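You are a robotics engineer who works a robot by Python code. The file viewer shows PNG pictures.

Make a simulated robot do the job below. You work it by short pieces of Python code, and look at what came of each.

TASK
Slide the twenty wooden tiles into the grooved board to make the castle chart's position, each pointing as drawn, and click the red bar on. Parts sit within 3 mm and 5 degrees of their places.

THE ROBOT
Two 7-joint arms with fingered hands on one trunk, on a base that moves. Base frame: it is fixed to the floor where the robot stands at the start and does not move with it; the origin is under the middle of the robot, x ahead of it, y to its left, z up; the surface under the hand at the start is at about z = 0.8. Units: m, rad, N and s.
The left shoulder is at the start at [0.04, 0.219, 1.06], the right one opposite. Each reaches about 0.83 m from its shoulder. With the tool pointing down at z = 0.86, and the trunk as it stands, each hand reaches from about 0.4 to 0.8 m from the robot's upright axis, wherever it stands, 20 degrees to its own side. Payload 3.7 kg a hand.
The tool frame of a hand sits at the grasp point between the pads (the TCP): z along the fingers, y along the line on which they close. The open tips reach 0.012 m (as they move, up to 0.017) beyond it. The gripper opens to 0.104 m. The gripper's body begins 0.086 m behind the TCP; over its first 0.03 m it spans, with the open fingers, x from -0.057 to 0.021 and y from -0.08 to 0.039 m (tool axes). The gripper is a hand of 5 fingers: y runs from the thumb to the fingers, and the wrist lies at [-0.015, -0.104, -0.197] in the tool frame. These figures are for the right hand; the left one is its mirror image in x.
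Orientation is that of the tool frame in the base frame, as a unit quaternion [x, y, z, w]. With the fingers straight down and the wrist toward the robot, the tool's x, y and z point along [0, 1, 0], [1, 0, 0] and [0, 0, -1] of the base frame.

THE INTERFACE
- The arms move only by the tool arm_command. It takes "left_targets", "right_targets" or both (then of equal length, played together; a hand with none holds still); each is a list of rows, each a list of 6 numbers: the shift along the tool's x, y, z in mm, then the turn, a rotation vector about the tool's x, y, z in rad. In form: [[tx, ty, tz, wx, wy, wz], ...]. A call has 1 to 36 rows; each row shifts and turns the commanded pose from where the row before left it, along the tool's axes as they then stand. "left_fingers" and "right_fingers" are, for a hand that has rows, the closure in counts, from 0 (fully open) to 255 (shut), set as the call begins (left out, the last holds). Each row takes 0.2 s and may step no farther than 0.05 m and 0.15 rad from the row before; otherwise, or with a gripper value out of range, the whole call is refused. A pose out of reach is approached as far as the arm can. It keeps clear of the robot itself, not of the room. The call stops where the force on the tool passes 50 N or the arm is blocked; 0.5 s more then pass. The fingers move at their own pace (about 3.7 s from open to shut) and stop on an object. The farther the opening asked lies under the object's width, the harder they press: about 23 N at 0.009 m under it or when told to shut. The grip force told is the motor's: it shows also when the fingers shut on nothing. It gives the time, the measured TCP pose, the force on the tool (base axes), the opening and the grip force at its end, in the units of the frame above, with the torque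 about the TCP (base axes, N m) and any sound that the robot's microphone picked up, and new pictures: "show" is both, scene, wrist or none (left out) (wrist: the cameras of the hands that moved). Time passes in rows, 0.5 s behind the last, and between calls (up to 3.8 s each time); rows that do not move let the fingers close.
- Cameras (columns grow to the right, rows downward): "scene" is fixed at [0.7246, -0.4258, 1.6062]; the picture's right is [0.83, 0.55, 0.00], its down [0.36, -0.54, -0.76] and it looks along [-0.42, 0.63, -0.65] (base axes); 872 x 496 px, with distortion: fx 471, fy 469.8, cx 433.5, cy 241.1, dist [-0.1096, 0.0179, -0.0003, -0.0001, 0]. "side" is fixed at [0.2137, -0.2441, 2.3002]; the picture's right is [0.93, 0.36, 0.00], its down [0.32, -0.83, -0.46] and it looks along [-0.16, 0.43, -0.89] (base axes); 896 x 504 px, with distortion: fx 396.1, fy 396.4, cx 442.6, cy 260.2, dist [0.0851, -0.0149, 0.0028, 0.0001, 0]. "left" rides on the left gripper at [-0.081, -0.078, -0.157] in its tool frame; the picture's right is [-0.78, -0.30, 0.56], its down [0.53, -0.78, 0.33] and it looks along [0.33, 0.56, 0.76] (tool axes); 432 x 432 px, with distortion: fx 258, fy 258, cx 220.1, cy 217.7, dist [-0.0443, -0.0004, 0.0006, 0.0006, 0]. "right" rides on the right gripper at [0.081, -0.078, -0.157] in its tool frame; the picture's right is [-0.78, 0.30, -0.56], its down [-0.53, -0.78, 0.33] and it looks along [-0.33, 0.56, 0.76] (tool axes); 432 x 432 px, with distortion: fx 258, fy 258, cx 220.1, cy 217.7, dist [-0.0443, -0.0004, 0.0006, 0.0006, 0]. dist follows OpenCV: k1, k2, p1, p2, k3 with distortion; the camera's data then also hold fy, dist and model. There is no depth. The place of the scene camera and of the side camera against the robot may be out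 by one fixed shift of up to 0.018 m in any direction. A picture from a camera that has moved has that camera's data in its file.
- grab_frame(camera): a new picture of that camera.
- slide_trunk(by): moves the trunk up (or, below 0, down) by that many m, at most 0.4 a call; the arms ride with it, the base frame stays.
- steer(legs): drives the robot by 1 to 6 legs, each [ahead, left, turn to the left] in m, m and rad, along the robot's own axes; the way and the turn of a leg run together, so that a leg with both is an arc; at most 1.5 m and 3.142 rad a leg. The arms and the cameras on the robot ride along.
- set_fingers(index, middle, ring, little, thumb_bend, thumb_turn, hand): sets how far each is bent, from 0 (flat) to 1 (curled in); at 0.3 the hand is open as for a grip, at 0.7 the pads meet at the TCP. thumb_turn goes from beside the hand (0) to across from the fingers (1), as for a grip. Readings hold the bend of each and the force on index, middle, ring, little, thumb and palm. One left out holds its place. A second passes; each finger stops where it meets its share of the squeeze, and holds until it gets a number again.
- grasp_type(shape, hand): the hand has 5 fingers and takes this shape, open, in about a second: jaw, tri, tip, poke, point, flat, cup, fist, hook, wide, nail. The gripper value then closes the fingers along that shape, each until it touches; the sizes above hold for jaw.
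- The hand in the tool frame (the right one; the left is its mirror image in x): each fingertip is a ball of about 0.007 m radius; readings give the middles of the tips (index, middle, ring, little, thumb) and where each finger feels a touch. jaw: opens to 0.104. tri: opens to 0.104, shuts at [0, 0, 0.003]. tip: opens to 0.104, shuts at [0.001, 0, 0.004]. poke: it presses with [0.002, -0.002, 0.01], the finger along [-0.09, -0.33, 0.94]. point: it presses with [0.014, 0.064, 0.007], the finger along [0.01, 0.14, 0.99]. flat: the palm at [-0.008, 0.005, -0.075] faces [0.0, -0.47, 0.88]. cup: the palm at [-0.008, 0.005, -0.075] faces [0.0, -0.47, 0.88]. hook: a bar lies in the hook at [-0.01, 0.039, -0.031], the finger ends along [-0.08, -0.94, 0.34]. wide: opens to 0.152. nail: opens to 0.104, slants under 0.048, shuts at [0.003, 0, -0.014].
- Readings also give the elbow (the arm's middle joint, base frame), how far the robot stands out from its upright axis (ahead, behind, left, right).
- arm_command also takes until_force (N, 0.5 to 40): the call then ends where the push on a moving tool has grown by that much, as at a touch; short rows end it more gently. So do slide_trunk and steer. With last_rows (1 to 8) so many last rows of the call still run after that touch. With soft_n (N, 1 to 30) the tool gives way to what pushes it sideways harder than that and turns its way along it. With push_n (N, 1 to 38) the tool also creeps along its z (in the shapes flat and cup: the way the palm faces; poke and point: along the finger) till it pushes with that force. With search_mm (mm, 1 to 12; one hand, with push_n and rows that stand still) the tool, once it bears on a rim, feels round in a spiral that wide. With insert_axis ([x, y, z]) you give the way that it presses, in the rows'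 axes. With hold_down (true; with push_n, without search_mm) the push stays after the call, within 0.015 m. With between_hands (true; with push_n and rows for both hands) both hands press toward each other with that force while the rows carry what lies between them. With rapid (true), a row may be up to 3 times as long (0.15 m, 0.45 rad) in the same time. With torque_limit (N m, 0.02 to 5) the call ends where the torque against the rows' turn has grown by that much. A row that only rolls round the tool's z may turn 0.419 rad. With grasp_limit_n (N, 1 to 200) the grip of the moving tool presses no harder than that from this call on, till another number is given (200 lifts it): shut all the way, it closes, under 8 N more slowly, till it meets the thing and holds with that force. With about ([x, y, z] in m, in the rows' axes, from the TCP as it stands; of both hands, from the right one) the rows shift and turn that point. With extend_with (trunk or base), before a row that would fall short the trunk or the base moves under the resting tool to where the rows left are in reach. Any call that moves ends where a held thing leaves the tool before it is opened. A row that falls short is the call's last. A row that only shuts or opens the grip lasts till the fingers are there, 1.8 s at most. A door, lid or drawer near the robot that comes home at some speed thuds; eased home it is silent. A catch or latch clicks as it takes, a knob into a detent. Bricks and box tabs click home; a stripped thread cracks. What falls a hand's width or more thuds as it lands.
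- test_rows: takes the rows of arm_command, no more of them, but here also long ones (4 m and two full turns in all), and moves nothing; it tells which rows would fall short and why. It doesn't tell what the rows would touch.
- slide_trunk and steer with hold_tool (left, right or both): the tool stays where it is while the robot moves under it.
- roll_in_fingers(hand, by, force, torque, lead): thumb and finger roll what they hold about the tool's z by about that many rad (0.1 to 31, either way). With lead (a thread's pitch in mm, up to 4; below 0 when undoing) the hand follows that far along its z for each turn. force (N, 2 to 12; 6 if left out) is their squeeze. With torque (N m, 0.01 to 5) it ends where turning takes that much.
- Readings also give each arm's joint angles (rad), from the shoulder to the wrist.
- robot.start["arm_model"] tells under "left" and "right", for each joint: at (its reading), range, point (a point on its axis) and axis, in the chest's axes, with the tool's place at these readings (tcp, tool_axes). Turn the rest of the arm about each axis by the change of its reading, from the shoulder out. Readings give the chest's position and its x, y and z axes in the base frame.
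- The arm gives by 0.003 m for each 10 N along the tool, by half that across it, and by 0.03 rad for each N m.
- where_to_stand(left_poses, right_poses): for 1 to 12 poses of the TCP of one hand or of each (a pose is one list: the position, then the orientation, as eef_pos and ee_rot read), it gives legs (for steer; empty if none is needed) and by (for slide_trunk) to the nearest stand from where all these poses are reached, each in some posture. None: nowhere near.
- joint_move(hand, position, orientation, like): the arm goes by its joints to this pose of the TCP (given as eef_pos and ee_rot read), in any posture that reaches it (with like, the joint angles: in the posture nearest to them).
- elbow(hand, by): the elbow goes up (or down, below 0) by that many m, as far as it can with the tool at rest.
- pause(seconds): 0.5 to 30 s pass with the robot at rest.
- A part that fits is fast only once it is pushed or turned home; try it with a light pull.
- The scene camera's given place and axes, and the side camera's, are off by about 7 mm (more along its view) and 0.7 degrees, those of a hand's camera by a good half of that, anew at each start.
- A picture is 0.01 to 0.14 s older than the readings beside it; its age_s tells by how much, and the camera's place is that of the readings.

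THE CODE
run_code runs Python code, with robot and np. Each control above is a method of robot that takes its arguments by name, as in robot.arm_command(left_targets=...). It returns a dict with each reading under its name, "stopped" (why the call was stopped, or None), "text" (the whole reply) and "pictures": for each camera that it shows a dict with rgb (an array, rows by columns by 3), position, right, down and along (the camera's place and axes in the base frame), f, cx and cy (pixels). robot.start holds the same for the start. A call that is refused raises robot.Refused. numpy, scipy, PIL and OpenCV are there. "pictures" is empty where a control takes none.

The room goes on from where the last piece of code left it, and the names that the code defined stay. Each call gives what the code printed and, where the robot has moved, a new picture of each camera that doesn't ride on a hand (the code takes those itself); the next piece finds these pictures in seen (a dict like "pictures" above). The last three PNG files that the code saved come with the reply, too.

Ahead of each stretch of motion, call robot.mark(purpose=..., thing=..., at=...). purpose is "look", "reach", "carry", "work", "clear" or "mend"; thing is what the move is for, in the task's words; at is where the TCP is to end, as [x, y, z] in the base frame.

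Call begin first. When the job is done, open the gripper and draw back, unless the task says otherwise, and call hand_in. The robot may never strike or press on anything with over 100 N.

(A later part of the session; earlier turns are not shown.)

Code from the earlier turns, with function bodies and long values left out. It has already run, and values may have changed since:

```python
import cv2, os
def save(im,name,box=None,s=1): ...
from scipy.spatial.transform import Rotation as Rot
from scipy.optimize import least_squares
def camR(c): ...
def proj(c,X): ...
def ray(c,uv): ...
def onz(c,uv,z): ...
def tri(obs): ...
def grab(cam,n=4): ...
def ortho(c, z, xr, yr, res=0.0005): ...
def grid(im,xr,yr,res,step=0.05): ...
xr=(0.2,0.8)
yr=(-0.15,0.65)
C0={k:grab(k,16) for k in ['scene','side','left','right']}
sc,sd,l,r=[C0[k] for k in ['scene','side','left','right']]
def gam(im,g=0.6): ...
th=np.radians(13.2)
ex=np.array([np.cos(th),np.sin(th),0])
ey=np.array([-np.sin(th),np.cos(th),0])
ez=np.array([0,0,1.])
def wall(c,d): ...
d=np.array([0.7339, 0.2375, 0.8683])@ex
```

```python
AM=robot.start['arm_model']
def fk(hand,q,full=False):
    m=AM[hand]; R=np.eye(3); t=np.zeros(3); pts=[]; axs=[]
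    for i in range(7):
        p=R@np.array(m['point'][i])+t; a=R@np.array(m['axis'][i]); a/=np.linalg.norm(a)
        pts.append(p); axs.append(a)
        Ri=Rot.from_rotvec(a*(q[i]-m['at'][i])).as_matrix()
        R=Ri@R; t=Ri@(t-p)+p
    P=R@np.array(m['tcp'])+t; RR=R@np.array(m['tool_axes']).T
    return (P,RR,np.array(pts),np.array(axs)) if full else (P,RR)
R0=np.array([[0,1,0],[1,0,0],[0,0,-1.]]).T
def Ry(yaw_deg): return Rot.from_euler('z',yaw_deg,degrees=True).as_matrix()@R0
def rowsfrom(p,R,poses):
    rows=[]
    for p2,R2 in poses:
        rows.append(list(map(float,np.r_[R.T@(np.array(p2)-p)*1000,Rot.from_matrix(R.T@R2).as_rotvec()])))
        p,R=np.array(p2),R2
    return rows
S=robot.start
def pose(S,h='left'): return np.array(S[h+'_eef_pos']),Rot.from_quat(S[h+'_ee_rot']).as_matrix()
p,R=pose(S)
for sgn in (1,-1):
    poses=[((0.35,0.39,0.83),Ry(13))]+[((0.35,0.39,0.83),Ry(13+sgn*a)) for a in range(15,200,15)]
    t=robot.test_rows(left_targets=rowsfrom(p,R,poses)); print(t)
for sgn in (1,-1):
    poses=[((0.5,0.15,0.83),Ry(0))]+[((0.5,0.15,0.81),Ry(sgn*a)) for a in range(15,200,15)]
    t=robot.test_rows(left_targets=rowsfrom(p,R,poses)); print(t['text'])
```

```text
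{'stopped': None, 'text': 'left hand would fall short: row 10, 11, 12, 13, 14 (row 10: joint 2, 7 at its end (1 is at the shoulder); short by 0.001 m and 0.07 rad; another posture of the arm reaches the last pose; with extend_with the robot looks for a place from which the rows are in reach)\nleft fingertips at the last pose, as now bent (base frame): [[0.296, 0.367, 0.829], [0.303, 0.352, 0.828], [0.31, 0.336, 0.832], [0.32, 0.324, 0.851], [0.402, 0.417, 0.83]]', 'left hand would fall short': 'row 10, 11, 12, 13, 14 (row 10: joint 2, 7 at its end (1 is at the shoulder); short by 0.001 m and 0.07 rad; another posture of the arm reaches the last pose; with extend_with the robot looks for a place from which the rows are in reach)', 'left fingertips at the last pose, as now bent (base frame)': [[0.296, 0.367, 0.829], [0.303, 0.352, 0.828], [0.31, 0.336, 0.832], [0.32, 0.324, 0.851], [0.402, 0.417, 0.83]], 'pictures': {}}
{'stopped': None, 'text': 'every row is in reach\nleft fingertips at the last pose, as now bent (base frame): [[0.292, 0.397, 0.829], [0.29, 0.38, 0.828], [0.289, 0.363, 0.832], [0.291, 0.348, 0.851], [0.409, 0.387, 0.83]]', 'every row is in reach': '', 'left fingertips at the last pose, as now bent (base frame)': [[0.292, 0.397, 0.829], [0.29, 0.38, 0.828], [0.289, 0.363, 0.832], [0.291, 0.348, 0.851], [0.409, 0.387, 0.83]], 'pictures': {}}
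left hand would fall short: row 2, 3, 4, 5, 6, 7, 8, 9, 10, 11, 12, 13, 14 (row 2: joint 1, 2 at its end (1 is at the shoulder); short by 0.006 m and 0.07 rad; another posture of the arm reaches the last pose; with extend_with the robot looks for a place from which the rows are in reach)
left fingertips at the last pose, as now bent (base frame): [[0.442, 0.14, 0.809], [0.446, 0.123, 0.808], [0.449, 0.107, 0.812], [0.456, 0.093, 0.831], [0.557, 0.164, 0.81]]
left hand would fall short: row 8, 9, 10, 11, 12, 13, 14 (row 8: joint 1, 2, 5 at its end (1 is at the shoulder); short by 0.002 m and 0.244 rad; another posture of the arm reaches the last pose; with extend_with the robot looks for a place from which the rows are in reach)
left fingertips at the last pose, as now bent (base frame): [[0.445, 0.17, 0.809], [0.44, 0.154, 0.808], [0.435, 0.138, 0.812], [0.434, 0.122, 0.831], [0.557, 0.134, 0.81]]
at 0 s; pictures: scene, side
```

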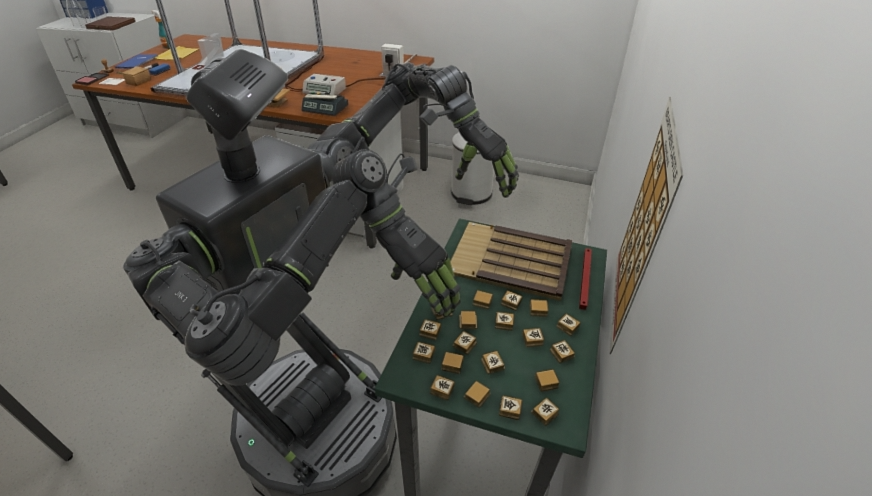

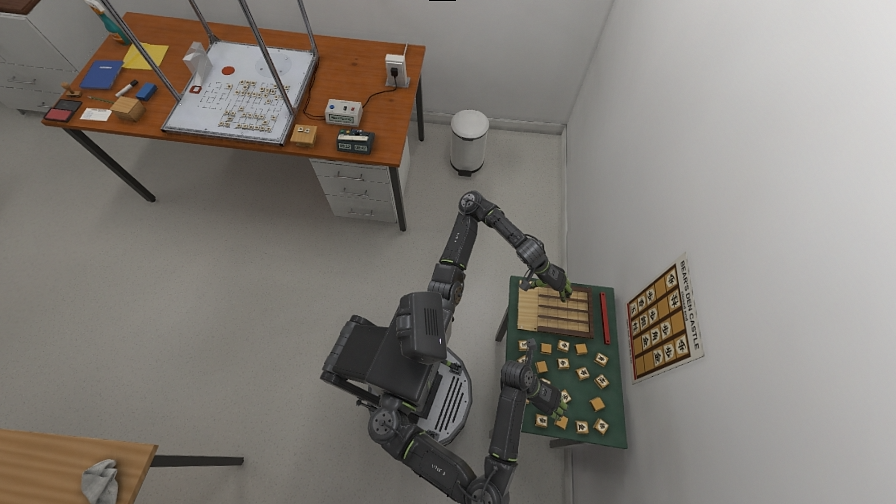

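```python
def rv(a,t):
    a=np.asarray(a,float); a=a/np.linalg.norm(a); K=np.array([[0,-a[2],a[1]],[a[2],0,-a[0]],[-a[1],a[0],0]])
    return np.eye(3)+np.sin(t)*K+(1-np.cos(t))*K@K
for h in ['left','right']:
    Pz,Rz,pts,axs=fk(h,np.zeros(7),True); print(h,Pz,Rz,pts,axs,sep='\n')
```

```text
left
[ 0.0045  0.204  -0.8295]
[[-0.0001  0.799  -0.6013]
 [ 1.      0.0012  0.0015]
 [ 0.002  -0.6013 -0.799 ]]
[[ 0.0392  0.1487  0.0009]
 [ 0.0392  0.2172  0.001 ]
 [ 0.0393  0.2174 -0.0942]
 [ 0.0594  0.2178 -0.3162]
 [ 0.0395  0.218  -0.41  ]
 [ 0.0396  0.2185 -0.6091]
 [ 0.0397  0.2186 -0.6641]]
[[ 0.     -1.     -0.0018]
 [ 1.     -0.      0.0007]
 [-0.0006 -0.0019  1.    ]
 [ 0.     -1.     -0.0019]
 [-0.0007 -0.002   1.    ]
 [ 0.     -1.     -0.002 ]
 [-0.0006 -0.002   1.    ]]
right
[ 0.0044 -0.2045 -0.8303]
[[ 0.0001  0.7991 -0.6012]
 [ 1.      0.001   0.0015]
 [ 0.0018 -0.6012 -0.7991]]
[[ 0.0392 -0.1525  0.0003]
 [ 0.0392 -0.2211  0.0002]
 [ 0.0393 -0.2209 -0.0949]
 [ 0.0594 -0.2204 -0.317 ]
 [ 0.0395 -0.2203 -0.4108]
 [ 0.0396 -0.2198 -0.6098]
 [ 0.0396 -0.2198 -0.6649]]
[[ 0.     -1.     -0.0018]
 [-1.      0.0001 -0.0008]
 [ 0.0007  0.0018 -1.    ]
 [-0.0001 -1.     -0.0018]
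 [ 0.0007  0.0018 -1.    ]
 [ 0.     -1.     -0.0018]
 [ 0.0007  0.0018 -1.    ]]
at 0 s; pictures: none, as the robot has not moved
```

```python
RT0=np.array([[0,0.799,-0.6013],[1,0,0],[0,-0.6013,-0.799]])
def ik_all(hand,p,R,chest=(0.0008,0.002,1.0585),head=0,n=72):
    # returns q (k,7), elbow(k,3) for all swivels & branches inside limits
    Rc=rv([0,0,1],np.radians(head)); p=Rc.T@(np.array(p)-chest); R=Rc.T@R
    s=1 if hand=='left' else -1
    Sh=np.array([0.0392,0.219*s-0.002,0.0005]); W=p+R@np.array([0.015*s,-0.104,-0.197])
    d=W-Sh; D=np.linalg.norm(d)
    a=np.array([0.02,0,-0.317]); b=np.array([-0.02,0,-0.293])
    qs=np.linspace(0.13,2.513,400)
    w=a+np.stack([b[0]*np.cos(qs)-b[2]*np.sin(qs),0*qs,b[0]*np.sin(qs)+b[2]*np.cos(qs)],1)
    Ls=np.linalg.norm(w,axis=1)
    if D>Ls.max() or D<Ls.min(): return np.zeros((0,7)),np.zeros((0,3))
    q4=np.interp(-D,-Ls,qs); R4=rv([0,-1,0],q4); w=a+R4@b
    Ra=Rot.align_vectors([d],[w])[0]
    Rs=(Rot.from_rotvec(np.linspace(0,2*np.pi,n,endpoint=False)[:,None]*d/D)*Ra)
    Rsm=Rs.as_matrix(); E=Sh+Rsm@a
    e=Rs.as_euler('YXZ'); 
    Rw=Rot.from_matrix(np.einsum('ij,kmj,mn->kin',R4.T,Rsm,R@RT0.T)).as_euler('ZYZ')
    wrap=lambda x:(x+np.pi)%(2*np.pi)-np.pi
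    out=[];EE=[]
    for b1 in (0,1):
        e1=e if b1==0 else wrap(np.c_[e[:,0]+np.pi,np.pi-e[:,1],e[:,2]+np.pi])
        for b2 in (0,1):
            e2=Rw if b2==0 else wrap(np.c_[Rw[:,0]+np.pi,-Rw[:,1],Rw[:,2]+np.pi])
            out.append(np.c_[-e1[:,0],s*e1[:,1],s*e1[:,2],np.full(n,q4),s*e2[:,0],-e2[:,1],s*e2[:,2]]); EE.append(E)
    q=np.vstack(out); E=np.vstack(EE); rg=np.array(AM[hand]['range'])
    ok=((q>rg[:,0]+0.05)&(q<rg[:,1]-0.05)).all(1)
    return q[ok],(E[ok]@Rc.T+chest)
q,E=ik_all('left',*pose(S)); i=np.argmin(np.abs(q-S['left_joint angles']).sum(1)); print(q[i],E[i])
def yawrange(hand,p,chest,head=0):
    s=''
    for y in range(-180,181,10):
        q,E=ik_all(hand,p,Ry(y),chest,head,36)
        sg=-1 if hand=='left' else 1
        ok=(q[:,5]*sg>0)&(E[:,2]>0.92)
        a=(ok&(q[:,1]<1.5708)).sum(); b=(ok&(q[:,1]>1.5708)).sum()
        s+=(str(min(a,9)) if a else ('u' if b else '.'))+('|' if y in(-100,-10,80) else '')
    return s
for ch,hd in [((0,0,1.0585),0),((0,0,1.22),0),((0,0,1.22),-20),((0,-0.15,1.22),0)]:
    print(ch,hd)
    for p in [(0.33,0.45,0.82),(0.36,0.33,0.82),(0.36,0.227,0.81),(0.404,0.047,0.81),(0.481,0,0.81),(0.535,0.1,0.81),(0.577,0.2,0.81),(0.645,0.2,0.81),(0.67,0.054,0.81),(0.61,0.44,0.81)]:
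        print('%-22s'%str(p),yawrange('left',p,ch,hd),'   ',yawrange('right',p,ch,hd))
```

```text
[ 0.4175  1.8023  0.1279  2.1963  1.695  -1.3529  0.654 ] [0.0276 0.527  1.1358]
(0, 0, 1.0585) 0
(0.33, 0.45, 0.82)     998999776|669999999|999997753|3222213599     .........|.........|.........|..........
(0.36, 0.33, 0.82)     557789965|669998776|64..43323|32....3335     .........|.........|.........|..........
(0.36, 0.227, 0.81)    565676666|6665443..|.....4442|...2345455     .........|.........|..6788897|299982....
(0.404, 0.047, 0.81)   788877777|788887788|998787774|2..2456677     976443323|334456779|999999981|8999999999
(0.481, 0, 0.81)       567899888|788999899|999988665|543...1245     532222334|556688899|999899539|9999999975
(0.535, 0.1, 0.81)     ..4999998|888887888|899988766|554431....     .........|....17899|999999199|999.......
(0.577, 0.2, 0.81)     ......999|999997788|887888776|65544.....     .........|.........|..489.8..|..........
(0.645, 0.2, 0.81)     .........|.99999999|999999999|9.........     .........|.........|.........|..........
(0.67, 0.054, 0.81)    .........|...999999|999999...|..........     .........|.......49|999659...|..........
(0.61, 0.44, 0.81)     .........|....99999|999999999|999.......     .........|.........|.........|..........
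(0, 0, 1.22) 0
(0.33, 0.45, 0.82)     999999999|999999999|999999999|9889768999     .........|.........|.........|..........
(0.36, 0.33, 0.82)     889999999|999999999|999999995|522...4668     .........|.........|.........|..........
(0.36, 0.227, 0.81)    778999999|999999999|999999642|.1.4566667     .........|.........|.13458978|9998......
(0.404, 0.047, 0.81)   999999999|999999999|999998852|...2577789     996432223|335589999|877799999|9999999999
(0.481, 0, 0.81)       ...999999|999999999|999999998|765.......     ........6|689999999|878999999|9999999...
(0.535, 0.1, 0.81)     ......999|999999999|999999999|999.......     .........|......568|889999799|9.........
(0.577, 0.2, 0.81)     .........|999999999|999999999|999.......     .........|.........|.........|..........
(0.645, 0.2, 0.81)     .........|...999999|99999999.|..........     .........|.........|.........|..........
(0.67, 0.054, 0.81)    .........|.....9999|9999.....|..........     .........|.........|.........|..........
(0.61, 0.44, 0.81)     .........|......999|999999999|9.........     .........|.........|.........|..........
(0, 0, 1.22) -20
(0.33, 0.45, 0.82)     999999999|988889999|999999999|9999999999     .........|.........|.........|..........
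(0.36, 0.33, 0.82)     999999999|999999999|999999997|4322579999     .........|.........|.........|..........
(0.36, 0.227, 0.81)    899999999|999999999|99999961.|1244555668     .........|.........|.........|..........
(0.404, 0.047, 0.81)   899999999|999999999|9998541..|2555667878     .........|......245|657999999|9998......
(0.481, 0, 0.81)       999999999|999999999|999999972|....567789     .........|.....1356|789998999|96........
(0.535, 0.1, 0.81)     999999999|999999999|999999999|861.129999     .........|.........|.........|..........
(0.577, 0.2, 0.81)     .99999999|999999999|999999999|999999999.     .........|.........|.........|..........
(0.645, 0.2, 0.81)     .........|999999999|999999999|999.......     .........|.........|.........|..........
(0.67, 0.054, 0.81)    .........|.99999999|99999999.|..........     .........|.........|.........|..........
(0.61, 0.44, 0.81)     .........|....99999|999999999|9999......     .........|.........|.........|..........
(0, -0.15, 1.22) 0
(0.33, 0.45, 0.82)     9999.....|999999999|999999999|9999999999     .........|.........|.........|..........
(0.36, 0.33, 0.82)     999999999|999999999|999999999|9999999999     .........|.........|.........|..........
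(0.36, 0.227, 0.81)    999999999|999999999|999999999|7643222789     .........|.........|.........|..........
(0.404, 0.047, 0.81)   788999999|999999999|999999774|31..466677     .........|.........|245689996|9999......
(0.481, 0, 0.81)       899999999|999999999|999999999|866....578     .........|.......35|678999989|999.......
(0.535, 0.1, 0.81)     ......999|999999999|999999999|999999....     .........|.........|.........|..........
(0.577, 0.2, 0.81)     .........|..9999999|999999999|999.......     .........|.........|.........|..........
(0.645, 0.2, 0.81)     .........|......999|99999999.|..........     .........|.........|.........|..........
(0.67, 0.054, 0.81)    .........|.....9999|999999...|..........     .........|.........|.........|..........
(0.61, 0.44, 0.81)     .........|.........|.........|..........     .........|.........|.........|..........
at 0 s; pictures: none, as the robot has not moved
```

```python
save(gam(sc['rgb']),'a.png',(440,210,610,320),8)
save(gam(l['rgb']),'b.png',(165,150,390,400),6)
save(gam(sd['rgb']),'c.png',(505,275,625,375),11)
```

```text
at 0 s; pictures: a.png, b.png, c.png
```

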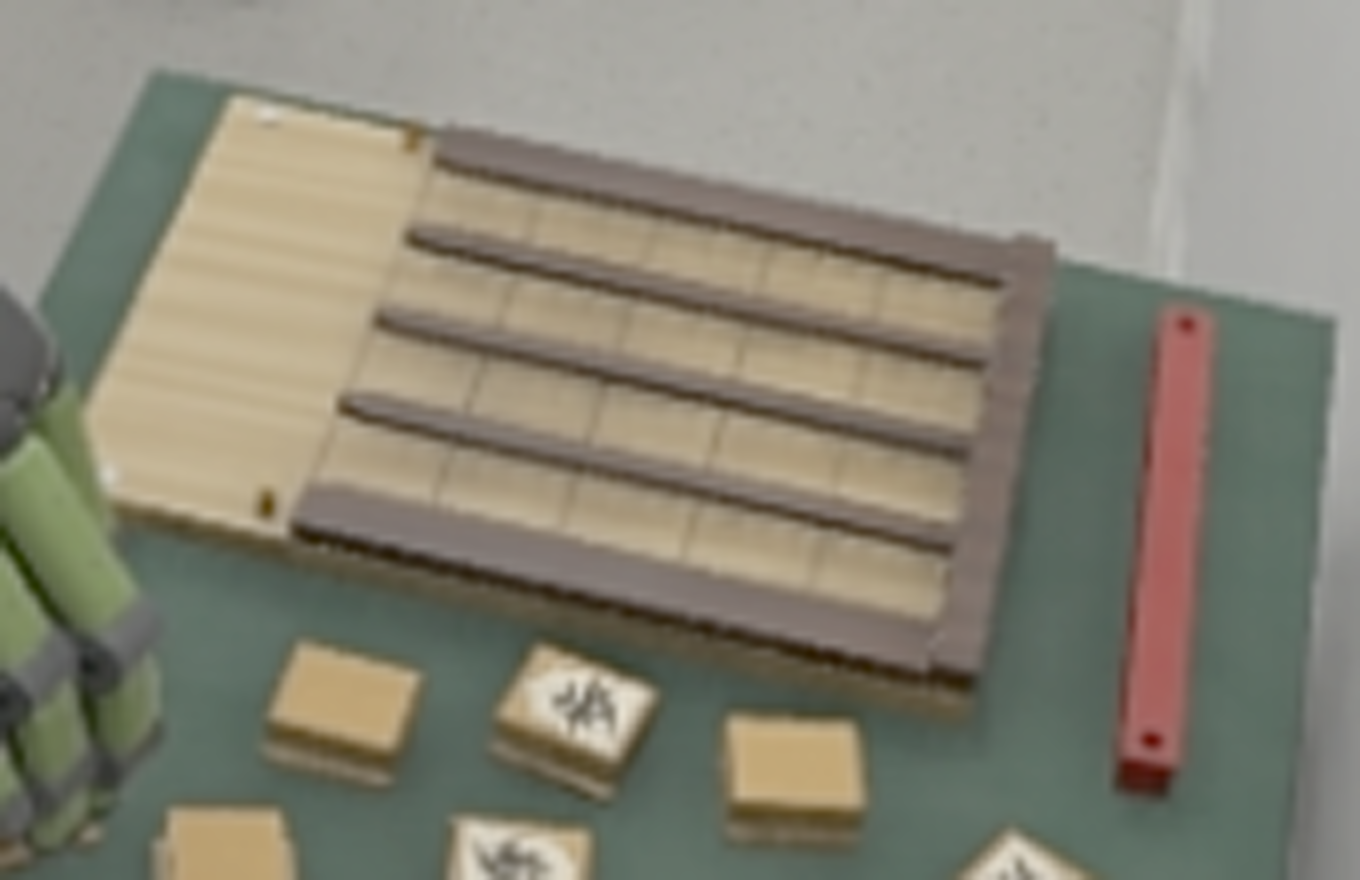

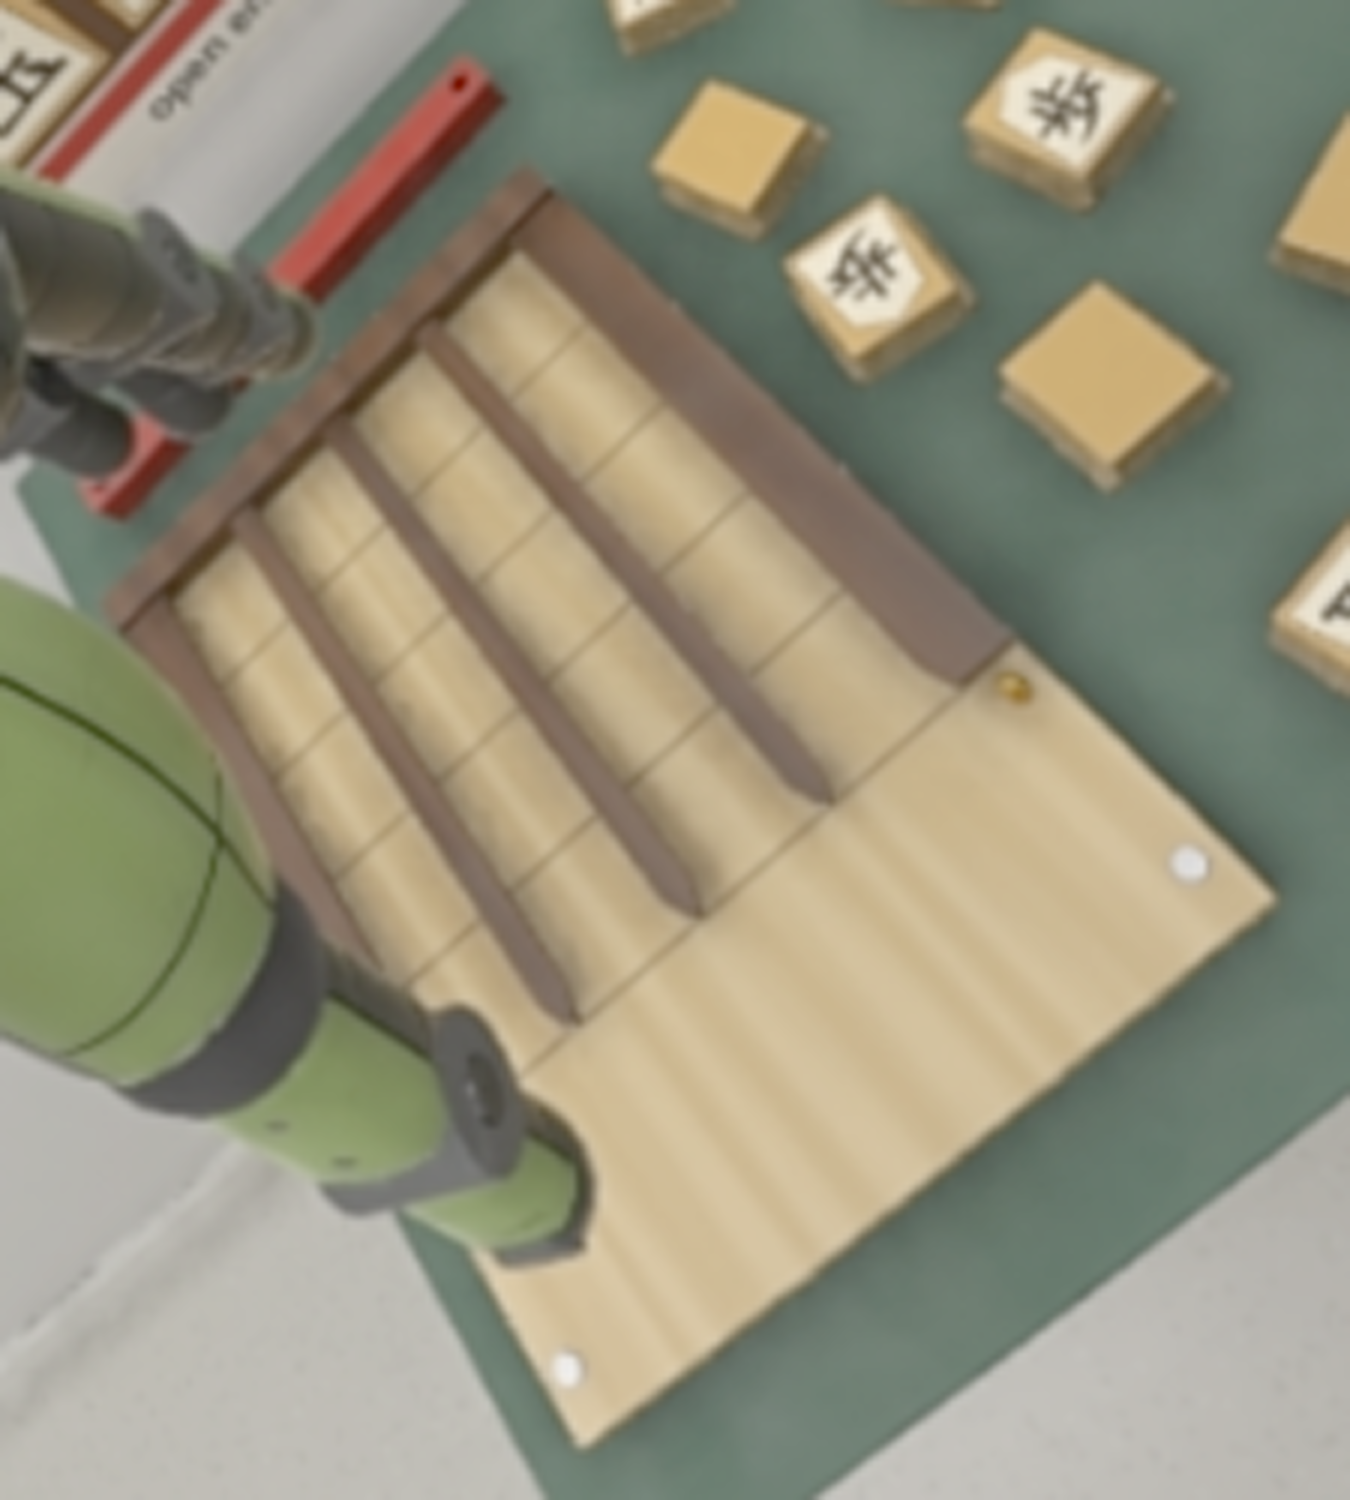

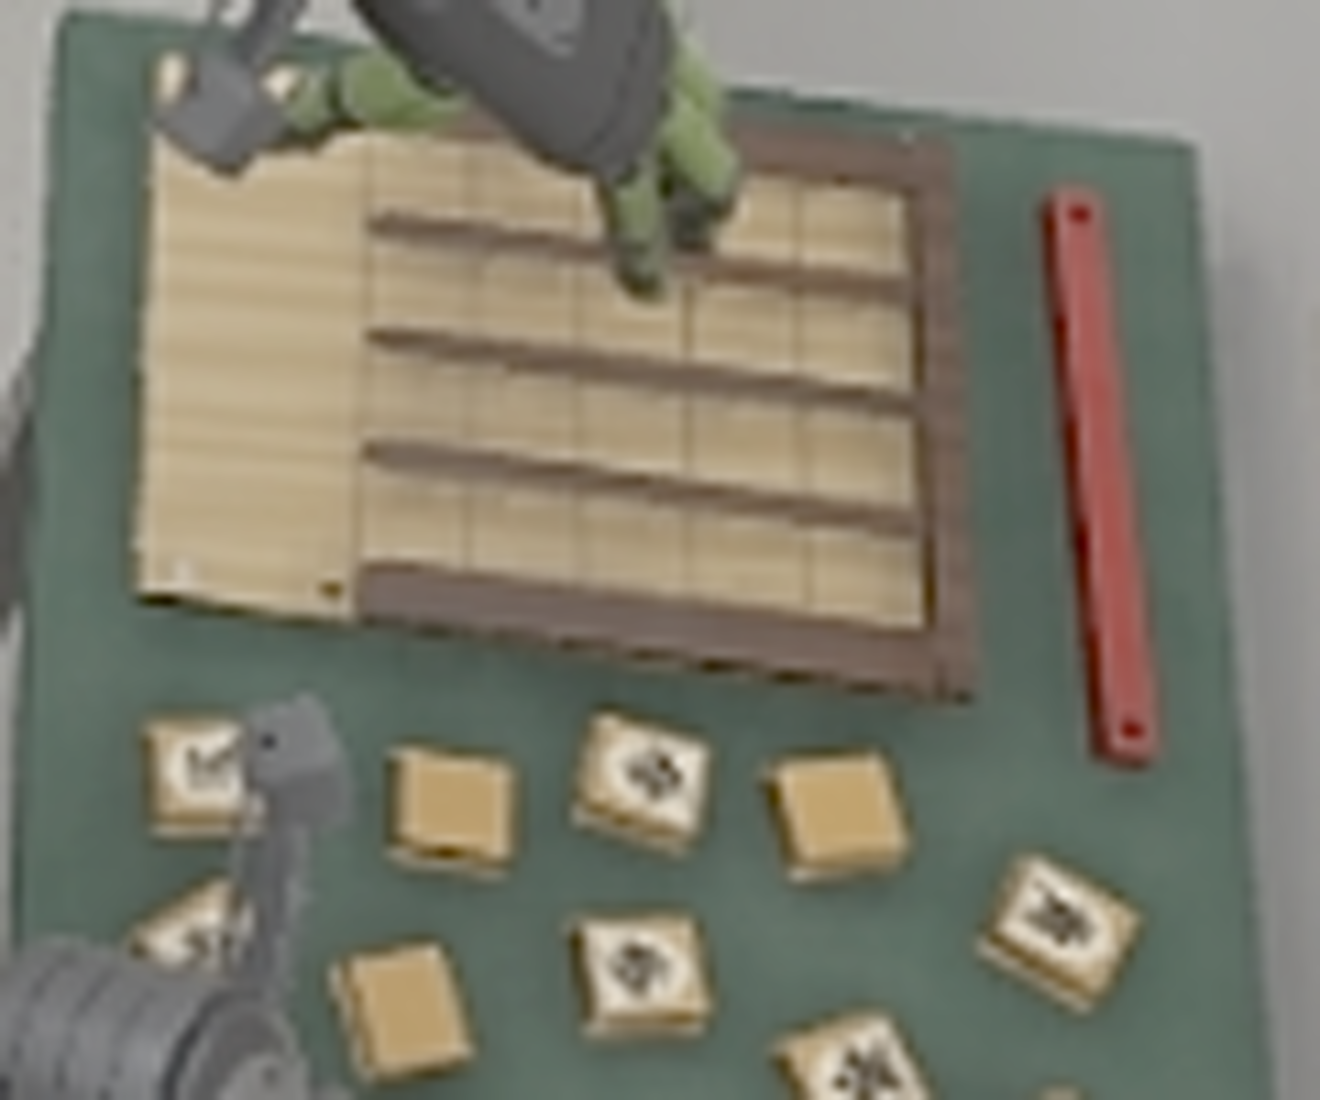

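```python
from scipy.ndimage import map_coordinates, gaussian_filter1d
T={1:('kaku',0.630,0.280,-8),2:('kei',0.645,0.204,-37),3:('blank',0.645,0.122,42),4:('fu',0.670,0.055,162),5:('kin',0.612,0.031,17),
6:('kin',0.577,0.206,-143),7:('blank',0.556,0.290,25),8:('fu',0.497,0.279,180),9:('fu',0.507,0.214,19),10:('fu',0.535,0.103,138),
11:('blank',0.543,0.021,-94),12:('kyo',0.481,0.0,-172),13:('blank',0.467,0.057,17),14:('fu',0.463,0.114,-92),15:('blank',0.438,0.172,-58),
16:('blank',0.438,0.246,13),17:('gyoku',0.360,0.227,-160),18:('fu',0.374,0.168,50),19:('kei',0.382,0.105,14),20:('gin',0.404,0.047,14)}
def corr(c,x):
    # x: 3 shift (camera axes), 3 rot (camera axes)
    Rc=camR(c); Rc=Rot.from_matrix(Rc).as_matrix(); d=dict(c); d['position']=c['position']+Rc.T@x[:3]
    R2=Rot.from_rotvec(x[3:6]).as_matrix().T@Rc
    d['right'],d['down'],d['along']=R2; return d
def rect(x,y,a,w,Lg,z):
    a=np.radians(a); u=np.array([np.cos(a),np.sin(a),0]); v=np.array([-np.sin(a),np.cos(a),0]); c=np.array([x,y,z])
    return np.array([c+u*Lg/2+v*w/2,c-u*Lg/2+v*w/2,c-u*Lg/2-v*w/2,c+u*Lg/2-v*w/2])
def lin(im): return (im/255.)**2.2
def edge_meas(img,a,b,inside,ts,rng=2.0,thr=0.01,sign=-1):
    # a,b pixel endpoints; returns (t, px) of strongest falling edge going outward
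    d=(b-a)/np.linalg.norm(b-a); n=np.array([-d[1],d[0]])
    if n@(inside-a)>0: n=-n
    ss=np.arange(-rng-1,rng+1.01,0.1); out=[]
    for t in ts:
        p0=a+(b-a)*t; pts=p0+ss[:,None]*n
        if pts.min()<1 or pts[:,0].max()>img.shape[1]-2 or pts[:,1].max()>img.shape[0]-2: continue
        v=map_coordinates(img,[pts[:,1],pts[:,0]],order=3,prefilter=False)
        g=sign*np.gradient(v)*10; g[:10]=0; g[-10:]=0; i=np.argmax(g)
        if g[i]>thr and 10<i<len(ss)-11: 
            dd=0.5*(g[i-1]-g[i+1])/(g[i-1]-2*g[i]+g[i+1]+1e-12)
            out.append((t,p0+(ss[i]+0.1*dd)*n,n))
    return out
# initial alignment of fixed cameras by hand-picked tile centres
sc_px={1:(1312,335),2:(1265,555),3:(1142,783),4:(1130,1030),5:(850,1000),6:(1030,440),7:(1075,202),8:(857,143),9:(800,308),10:(707,637),11:(580,893),12:(302,838),13:(383,640),14:(480,482),15:(510,300),16:(625,137),19:(205,375),20:(155,558)}
sc_px={k:((v[0]+.5)/8-.5+405,(v[1]+.5)/8-.5+280) for k,v in sc_px.items()}
sd_px={1:(558,595),2:(562,704),3:(541,817),4:(558,930),5:(462,935),6:(466,665),7:(458,542),8:(369,528),9:(367,615),12:(260,902),16:(282,540),15:(259,633)}
sd_px={k:((v[0]+.5)/5-.5+490,(v[1]+.5)/5-.5+240) for k,v in sd_px.items()}
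CX={k:np.zeros(6) for k in C0}
for k,px in (('scene',sc_px),('side',sd_px)):
    f=lambda x: np.r_[np.concatenate([proj(corr(C0[k],x),[T[i][1],T[i][2],0.813])-px[i] for i in px]),x[:3]/0.012,x[3:]/0.012]
    s=least_squares(f,np.zeros(6)); CX[k]=s.x; print(k,s.x,np.abs(s.fun).max())
TP={i:np.array(T[i][1:],float) for i in T}; TW,TL,ZT=0.032,0.036,0.813
def draw(c,polys,box=None,s=4,col=(0,255,255),closed=True):
    im=gam(c['rgb'])
    if box is None: box=(0,0,im.shape[1],im.shape[0])
    im=cv2.resize(im[box[1]:box[3],box[0]:box[2]],None,fx=s,fy=s,interpolation=cv2.INTER_CUBIC)
    for Pq in polys:
        Pq=np.asarray(Pq); Q=np.vstack([Pq,Pq[:1]]) if closed else Pq
        Q=np.vstack([np.linspace(Q[i],Q[i+1],6) for i in range(len(Q)-1)])
        uv=proj(c,Q)
        if uv.min()<-900: continue
        uv=((uv-box[:2]+.5)*s-.5)
        cv2.polylines(im,[np.round(uv*16).astype(np.int32)],False,col,1,cv2.LINE_AA,4)
    return im
vis={'scene':list(sc_px),'side':list(sd_px),'left':[1,2,3,4,5,6,7,8,9,10,14,15,16,17,18],'right':[1,2,3,4,5,6,7,9,10,11,12,13,14,15,18,19,20]}
cams=list(C0)
for it in range(4):
    M=[]
    for k in cams:
        c=corr(C0[k],CX[k]); img=lin(c['rgb'][...,0]); rows=[]
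        for i in vis[k]:
            uv=proj(c,rect(*TP[i],TW,TL,ZT))
            for e in range(4):
                for t,px,n in edge_meas(img,uv[e],uv[(e+1)%4],uv.mean(0),np.linspace(.2,.8,6),rng=2.5 if it<2 else 1.5):
                    rows.append([i,e,t,*px,*n])
        M.append(np.array(rows))
    def f(x):
        res=[]; tp=x[27:].reshape(20,3); Rr=np.array([rect(*tp[i],x[24],x[25],x[26]) for i in range(20)])
        for j,k in enumerate(cams):
            c=corr(C0[k],x[6*j:6*j+6]); m=M[j]; i=m[:,0].astype(int)-1; e=m[:,1].astype(int)
            X=Rr[i,e]*(1-m[:,2:3])+Rr[i,(e+1)%4]*m[:,2:3]
            res.append(((proj(c,X)-m[:,3:5])*m[:,5:7]).sum(1)/0.4)
            sg=(0.012,0.008) if k in('scene','side') else (0.0025,0.004)
            res+= [x[6*j:6*j+3]/sg[0],x[6*j+3:6*j+6]/sg[1]]
        return np.concatenate(res)
    x0=np.r_[np.concatenate([CX[k] for k in cams]),TW,TL,ZT,np.concatenate([TP[i] for i in range(1,21)])]
    s=least_squares(f,x0,loss='soft_l1',x_scale='jac'); x=s.x
    for j,k in enumerate(cams): CX[k]=x[6*j:6*j+6]
    TW,TL,ZT=x[24:27]; TP={i+1:x[27:].reshape(20,3)[i] for i in range(20)}
    print(it,np.std(s.fun),TW,TL,ZT)
print(CX)
for i in TP: print(i,T[i][0],TP[i])
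pl=[rect(*TP[i],TW,TL,ZT) for i in TP]
save(draw(corr(sc,CX['scene']),pl,(405,280,590,430),7),'a.png')
save(draw(corr(l,CX['left']),pl,(250,20,432,290),5),'b.png')
save(draw(corr(r,CX['right']),pl,(0,70,210,330),5),'c.png')
```

```text
scene [ 0.0005  0.0074 -0.009  -0.0013  0.0146  0.004 ] 1.7395186873009152
side [ 0.0021  0.0059  0.006  -0.0066 -0.0031  0.0008] 0.8706040264763715
0 1.3394527397260148 0.030444048169589396 0.034544836216205556 0.8157590734447085
1 1.3867357012574373 0.030246202884113844 0.034225357754429565 0.8146434920411264
2 1.0390197868653375 0.030445146410079834 0.034264686456813964 0.8147541143779969
3 0.9523560203877622 0.03050303560616105 0.03432833285346388 0.8143901878260388
{'scene': array([ 0.0053,  0.0144, -0.0113,  0.0054,  0.012 ,  0.0038]), 'side': array([-0.0003, -0.0009,  0.0088, -0.014 , -0.0015, -0.0046]), 'left': array([ 0.0007,  0.0007, -0.0031,  0.0031, -0.0019, -0.0029]), 'right': array([-0.0007, -0.0018,  0.0009, -0.001 ,  0.0035, -0.0001])}
1 kaku [  0.6336   0.2795 -12.1757]
2 kei [  0.6492   0.2031 -34.585 ]
3 blank [ 0.6478  0.1218 43.6804]
4 fu [  0.6707   0.0575 163.9055]
5 kin [ 0.6137  0.03   18.1182]
6 kin [   0.5801    0.2053 -140.4073]
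7 blank [ 0.5576  0.2898 27.0753]
8 fu [  0.4954   0.2779 185.1325]
9 fu [ 0.5094  0.2139 23.1161]
10 fu [  0.538    0.1026 139.6299]
11 blank [  0.5468   0.0209 -95.1458]
12 kyo [   0.4827   -0.0022 -170.4784]
13 blank [ 0.4694  0.0582 18.3223]
14 fu [  0.4648   0.1141 -91.4733]
15 blank [  0.4407   0.1725 -57.9188]
16 blank [ 0.4384  0.2441 13.15  ]
17 gyoku [   0.3581    0.2241 -158.0629]
18 fu [ 0.3762  0.1675 53.0872]
19 kei [ 0.3859  0.1058 15.0217]
20 gin [ 0.4078  0.0477 16.1153]
at 0 s; pictures: a.png, b.png, c.png
```

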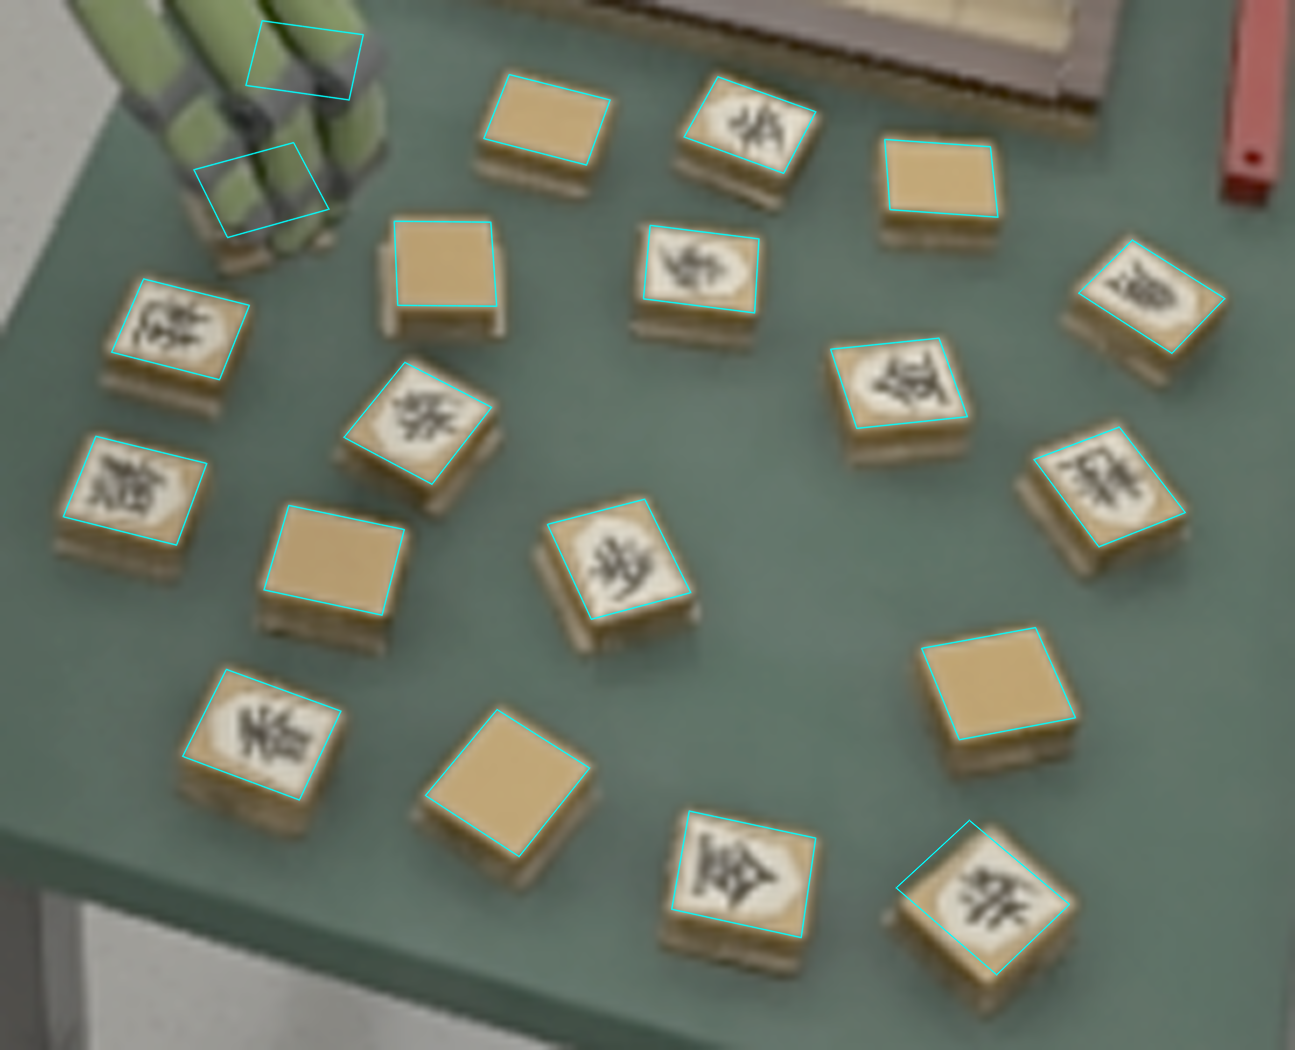

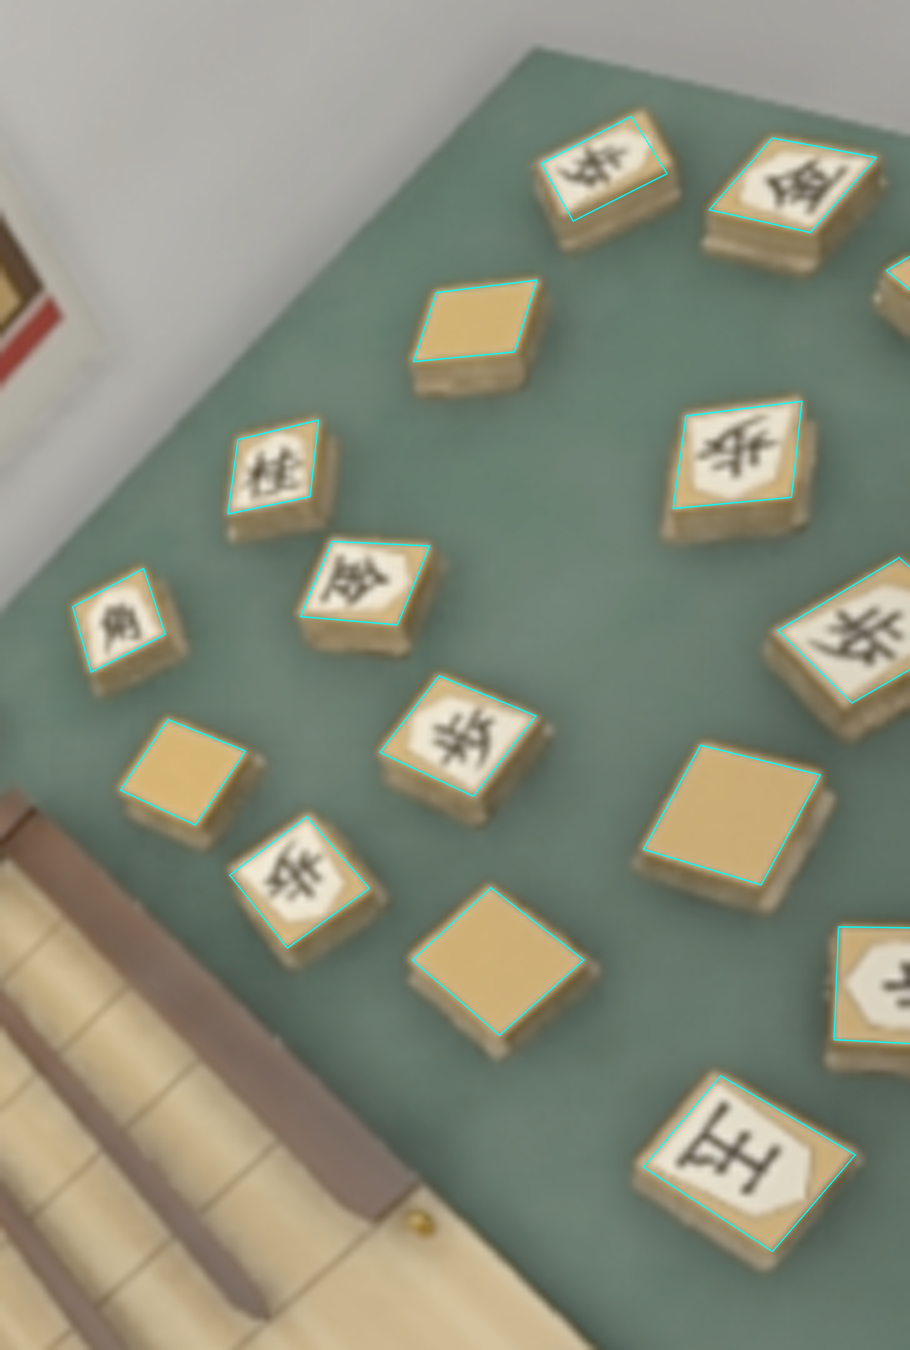

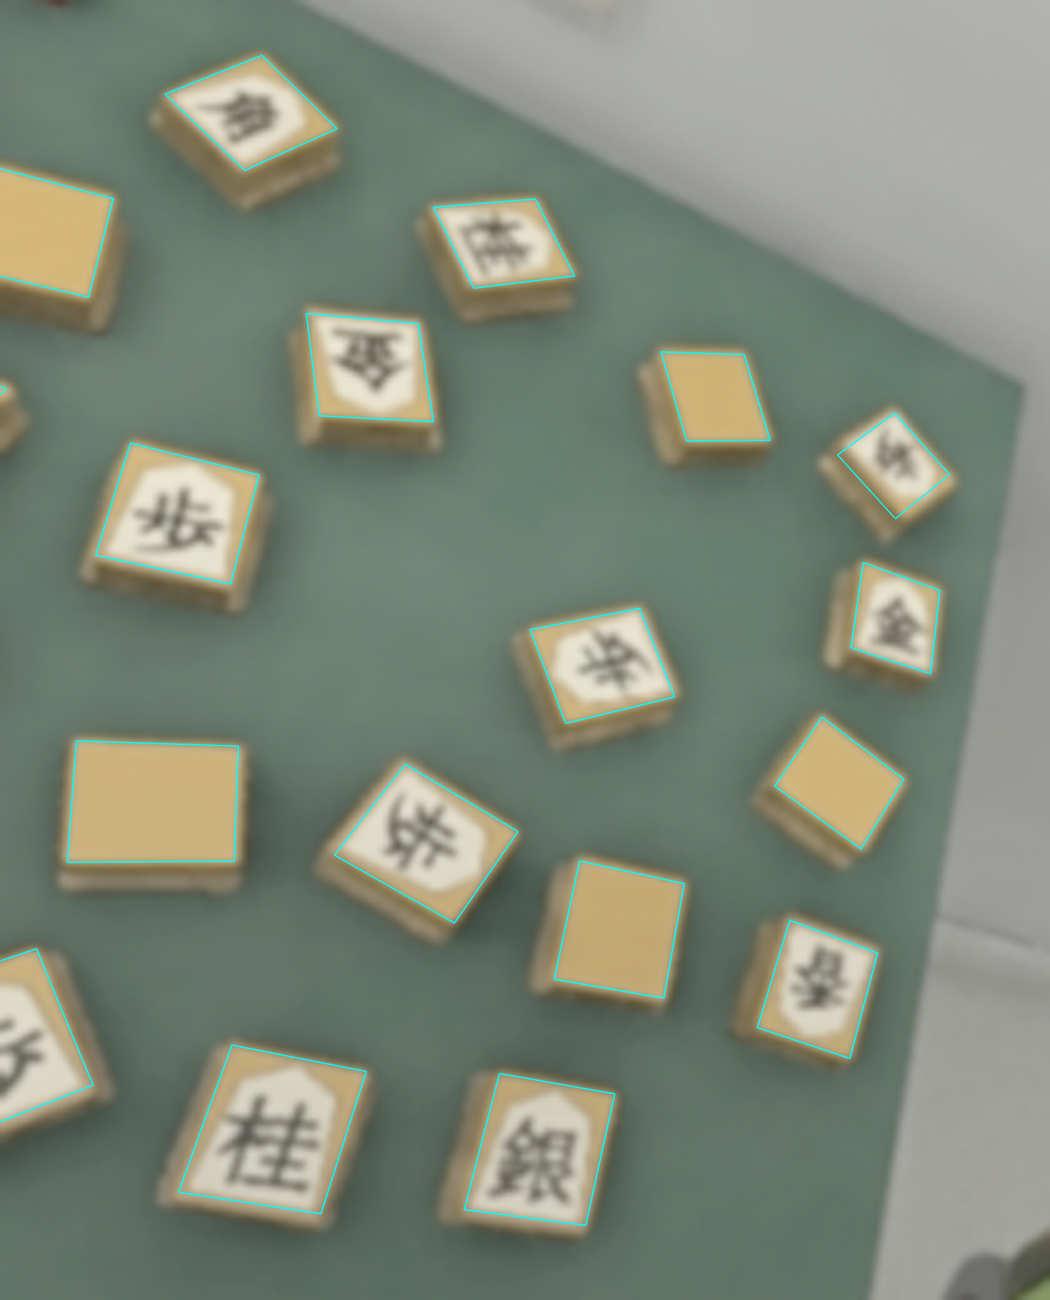

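```python
def chan(im): im=im/255.; return im[...,0]-0.22*im[...,2]
TP[4][:2]=(0.672,0.0555); TW,TL=0.032,0.036
for it in range(3):
    M=[]
    for k in cams:
        c=corr(C0[k],CX[k]); img=chan(c['rgb']); rows=[]
        for i in vis[k]:
            uv=proj(c,rect(*TP[i],TW,TL,ZT))
            for e in range(4):
                for t,px,n in edge_meas(img,uv[e],uv[(e+1)%4],uv.mean(0),np.linspace(.2,.8,8),rng=2.5 if it<1 else 1.5):
                    rows.append([i,e,t,*px,*n])
        M.append(np.array(rows))
    x0=np.r_[np.concatenate([CX[k] for k in cams]),TW,TL,ZT,np.concatenate([TP[i] for i in range(1,21)])]
    s=least_squares(f,x0,loss='soft_l1',x_scale='jac'); x=s.x
    for j,k in enumerate(cams): CX[k]=x[6*j:6*j+6]
    TW,TL,ZT=x[24:27]; TP={i+1:x[27:].reshape(20,3)[i] for i in range(20)}
    print(it,np.std(s.fun),TW,TL,ZT)
print(CX)
for i in TP: print(i,T[i][0],TP[i])
CC={k:corr(C0[k],CX[k]) for k in cams}
def zp(box,s): return lambda u,v:((u+.5)/s-.5+box[0],(v+.5)/s-.5+box[1])
a=zp((440,210),8); b=zp((165,150),6); c_=zp((505,275),11)
for nm,pa,pb,pc in [('apronL',(229,94),(582,1452),None),('apronR',None,(1280,897),(134,592)),('tabNL',(156,70),None,(60,10)),('tabFL',(1336,320),(16,482),(1197,146)),
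   ('holeR',(1151,739),(458,83),(1131,729)),('holeL',(1187,324),(98,487),(1078,214)),('screwL',(265,115),(567,1368),None),('screwR',(108,474),(1189,862),(180,575)),
   ('railR',(292,519),(1012,636),(356,617)),('endR',(978,676),(528,170),(981,690)),('rail1',(342,399),(829,796),(362,452)),('rail2',(376,314),(698,910),(365,336)),('rail3',(408,231),(575,1017),(369,222)),('pinRtop',(266,490),(1010,684),(332,589))]:
    obs=[(CC[k],g(*p_)) for k,g,p_ in (('scene',a,pa),('left',b,pb),('side',c_,pc)) if p_]
    print(nm,*tri(obs))
```

```text
0 0.9285517368767061 0.03167472725362119 0.03619699775372356 0.8156511382339858
1 0.7357554252073025 0.03162183833725767 0.03622932388452917 0.8156018962924175
2 0.5995634247086811 0.03157019402629827 0.036248817722319165 0.815627425166699
{'scene': array([ 0.0093,  0.0073, -0.0145,  0.0003,  0.0095,  0.0068]), 'side': array([ 0.0014,  0.0011,  0.0074, -0.0117, -0.0012, -0.003 ]), 'left': array([ 0.0001,  0.0001, -0.0041,  0.0029, -0.0045, -0.0036]), 'right': array([-0.0014, -0.0006,  0.0012,  0.0044,  0.0046,  0.0045])}
1 kaku [  0.6353   0.2804 -12.4307]
2 kei [  0.6508   0.2038 -34.7067]
3 blank [ 0.6492  0.1225 43.7333]
4 fu [  0.6714   0.0555 162.8815]
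5 kin [ 0.6148  0.0307 18.1038]
6 kin [   0.5817    0.2058 -141.8281]
7 blank [ 0.5589  0.2906 27.1684]
8 fu [  0.4966   0.2783 183.2253]
9 fu [ 0.5101  0.2145 22.9671]
10 fu [  0.5394   0.1033 139.7762]
11 blank [  0.5477   0.022  -95.2717]
12 kyo [   0.4836   -0.001  -170.521 ]
13 blank [ 0.4703  0.0592 18.0826]
14 fu [  0.466    0.1156 -92.8774]
15 blank [  0.4418   0.1731 -58.0035]
16 blank [ 0.4395  0.2447 13.0242]
17 gyoku [   0.3599    0.225  -157.5359]
18 fu [ 0.3765  0.1674 52.5761]
19 kei [ 0.3861  0.1065 14.1902]
20 gin [ 0.4078  0.0488 15.3427]
apronL [0.2715 0.4743 0.8117] [array([ 0., -0.]), array([0.1, 0. ])]
apronR [0.3198 0.2768 0.8118] [array([0.2, 0.3]), array([0.1, 0. ])]
tabNL [0.2333 0.4889 0.7961] [array([-0.3,  0.1]), array([ 0.2, -0.1])]
tabFL [0.6311 0.5838 0.7984] [array([ 0.2, -0. ]), array([ 0. , -0.1]), array([-0.2, -0. ])]
holeR [0.6429 0.353  0.8161] [array([0.1, 0. ]), array([ 0.1, -0.1]), array([-0.1, -0.1])]
holeL [0.5923 0.5347 0.8144] [array([0.1, 0.1]), array([ 0.4, -0.5]), array([-0.2, -0.4])]
screwL [0.2884 0.47   0.8129] [array([ 0.2, -0.1]), array([0.3, 0.2])]
screwR [0.3333 0.2887 0.8126] [array([-0.3,  0.1]), array([0.1, 0.2]), array([ 0.3, -0.1])]
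railR [0.3928 0.295  0.8191] [array([-0.5,  0.3]), array([ 0.1, -0.2]), array([ 0.3, -0.3])]
endR [0.5924 0.3457 0.8197] [array([0.2, 0.2]), array([-0.4, -0.3]), array([-0.4, -0. ])]
rail1 [0.3797 0.3518 0.8181] [array([-0.3,  0. ]), array([-0.5,  0.2]), array([0.1, 0.1])]
rail2 [0.3697 0.394  0.8173] [array([-0.2,  0. ]), array([-0.6,  0.2]), array([0.1, 0.2])]
rail3 [0.3597 0.4357 0.8177] [array([-0.1,  0. ]), array([-1. ,  0.3]), array([-0.1,  0.3])]
pinRtop [0.382  0.3003 0.8217] [array([-0.1,  0.1]), array([ 0.6, -0. ]), array([ 0.2, -0.2])]
at 0 s; pictures: none, as the robot has not moved
```

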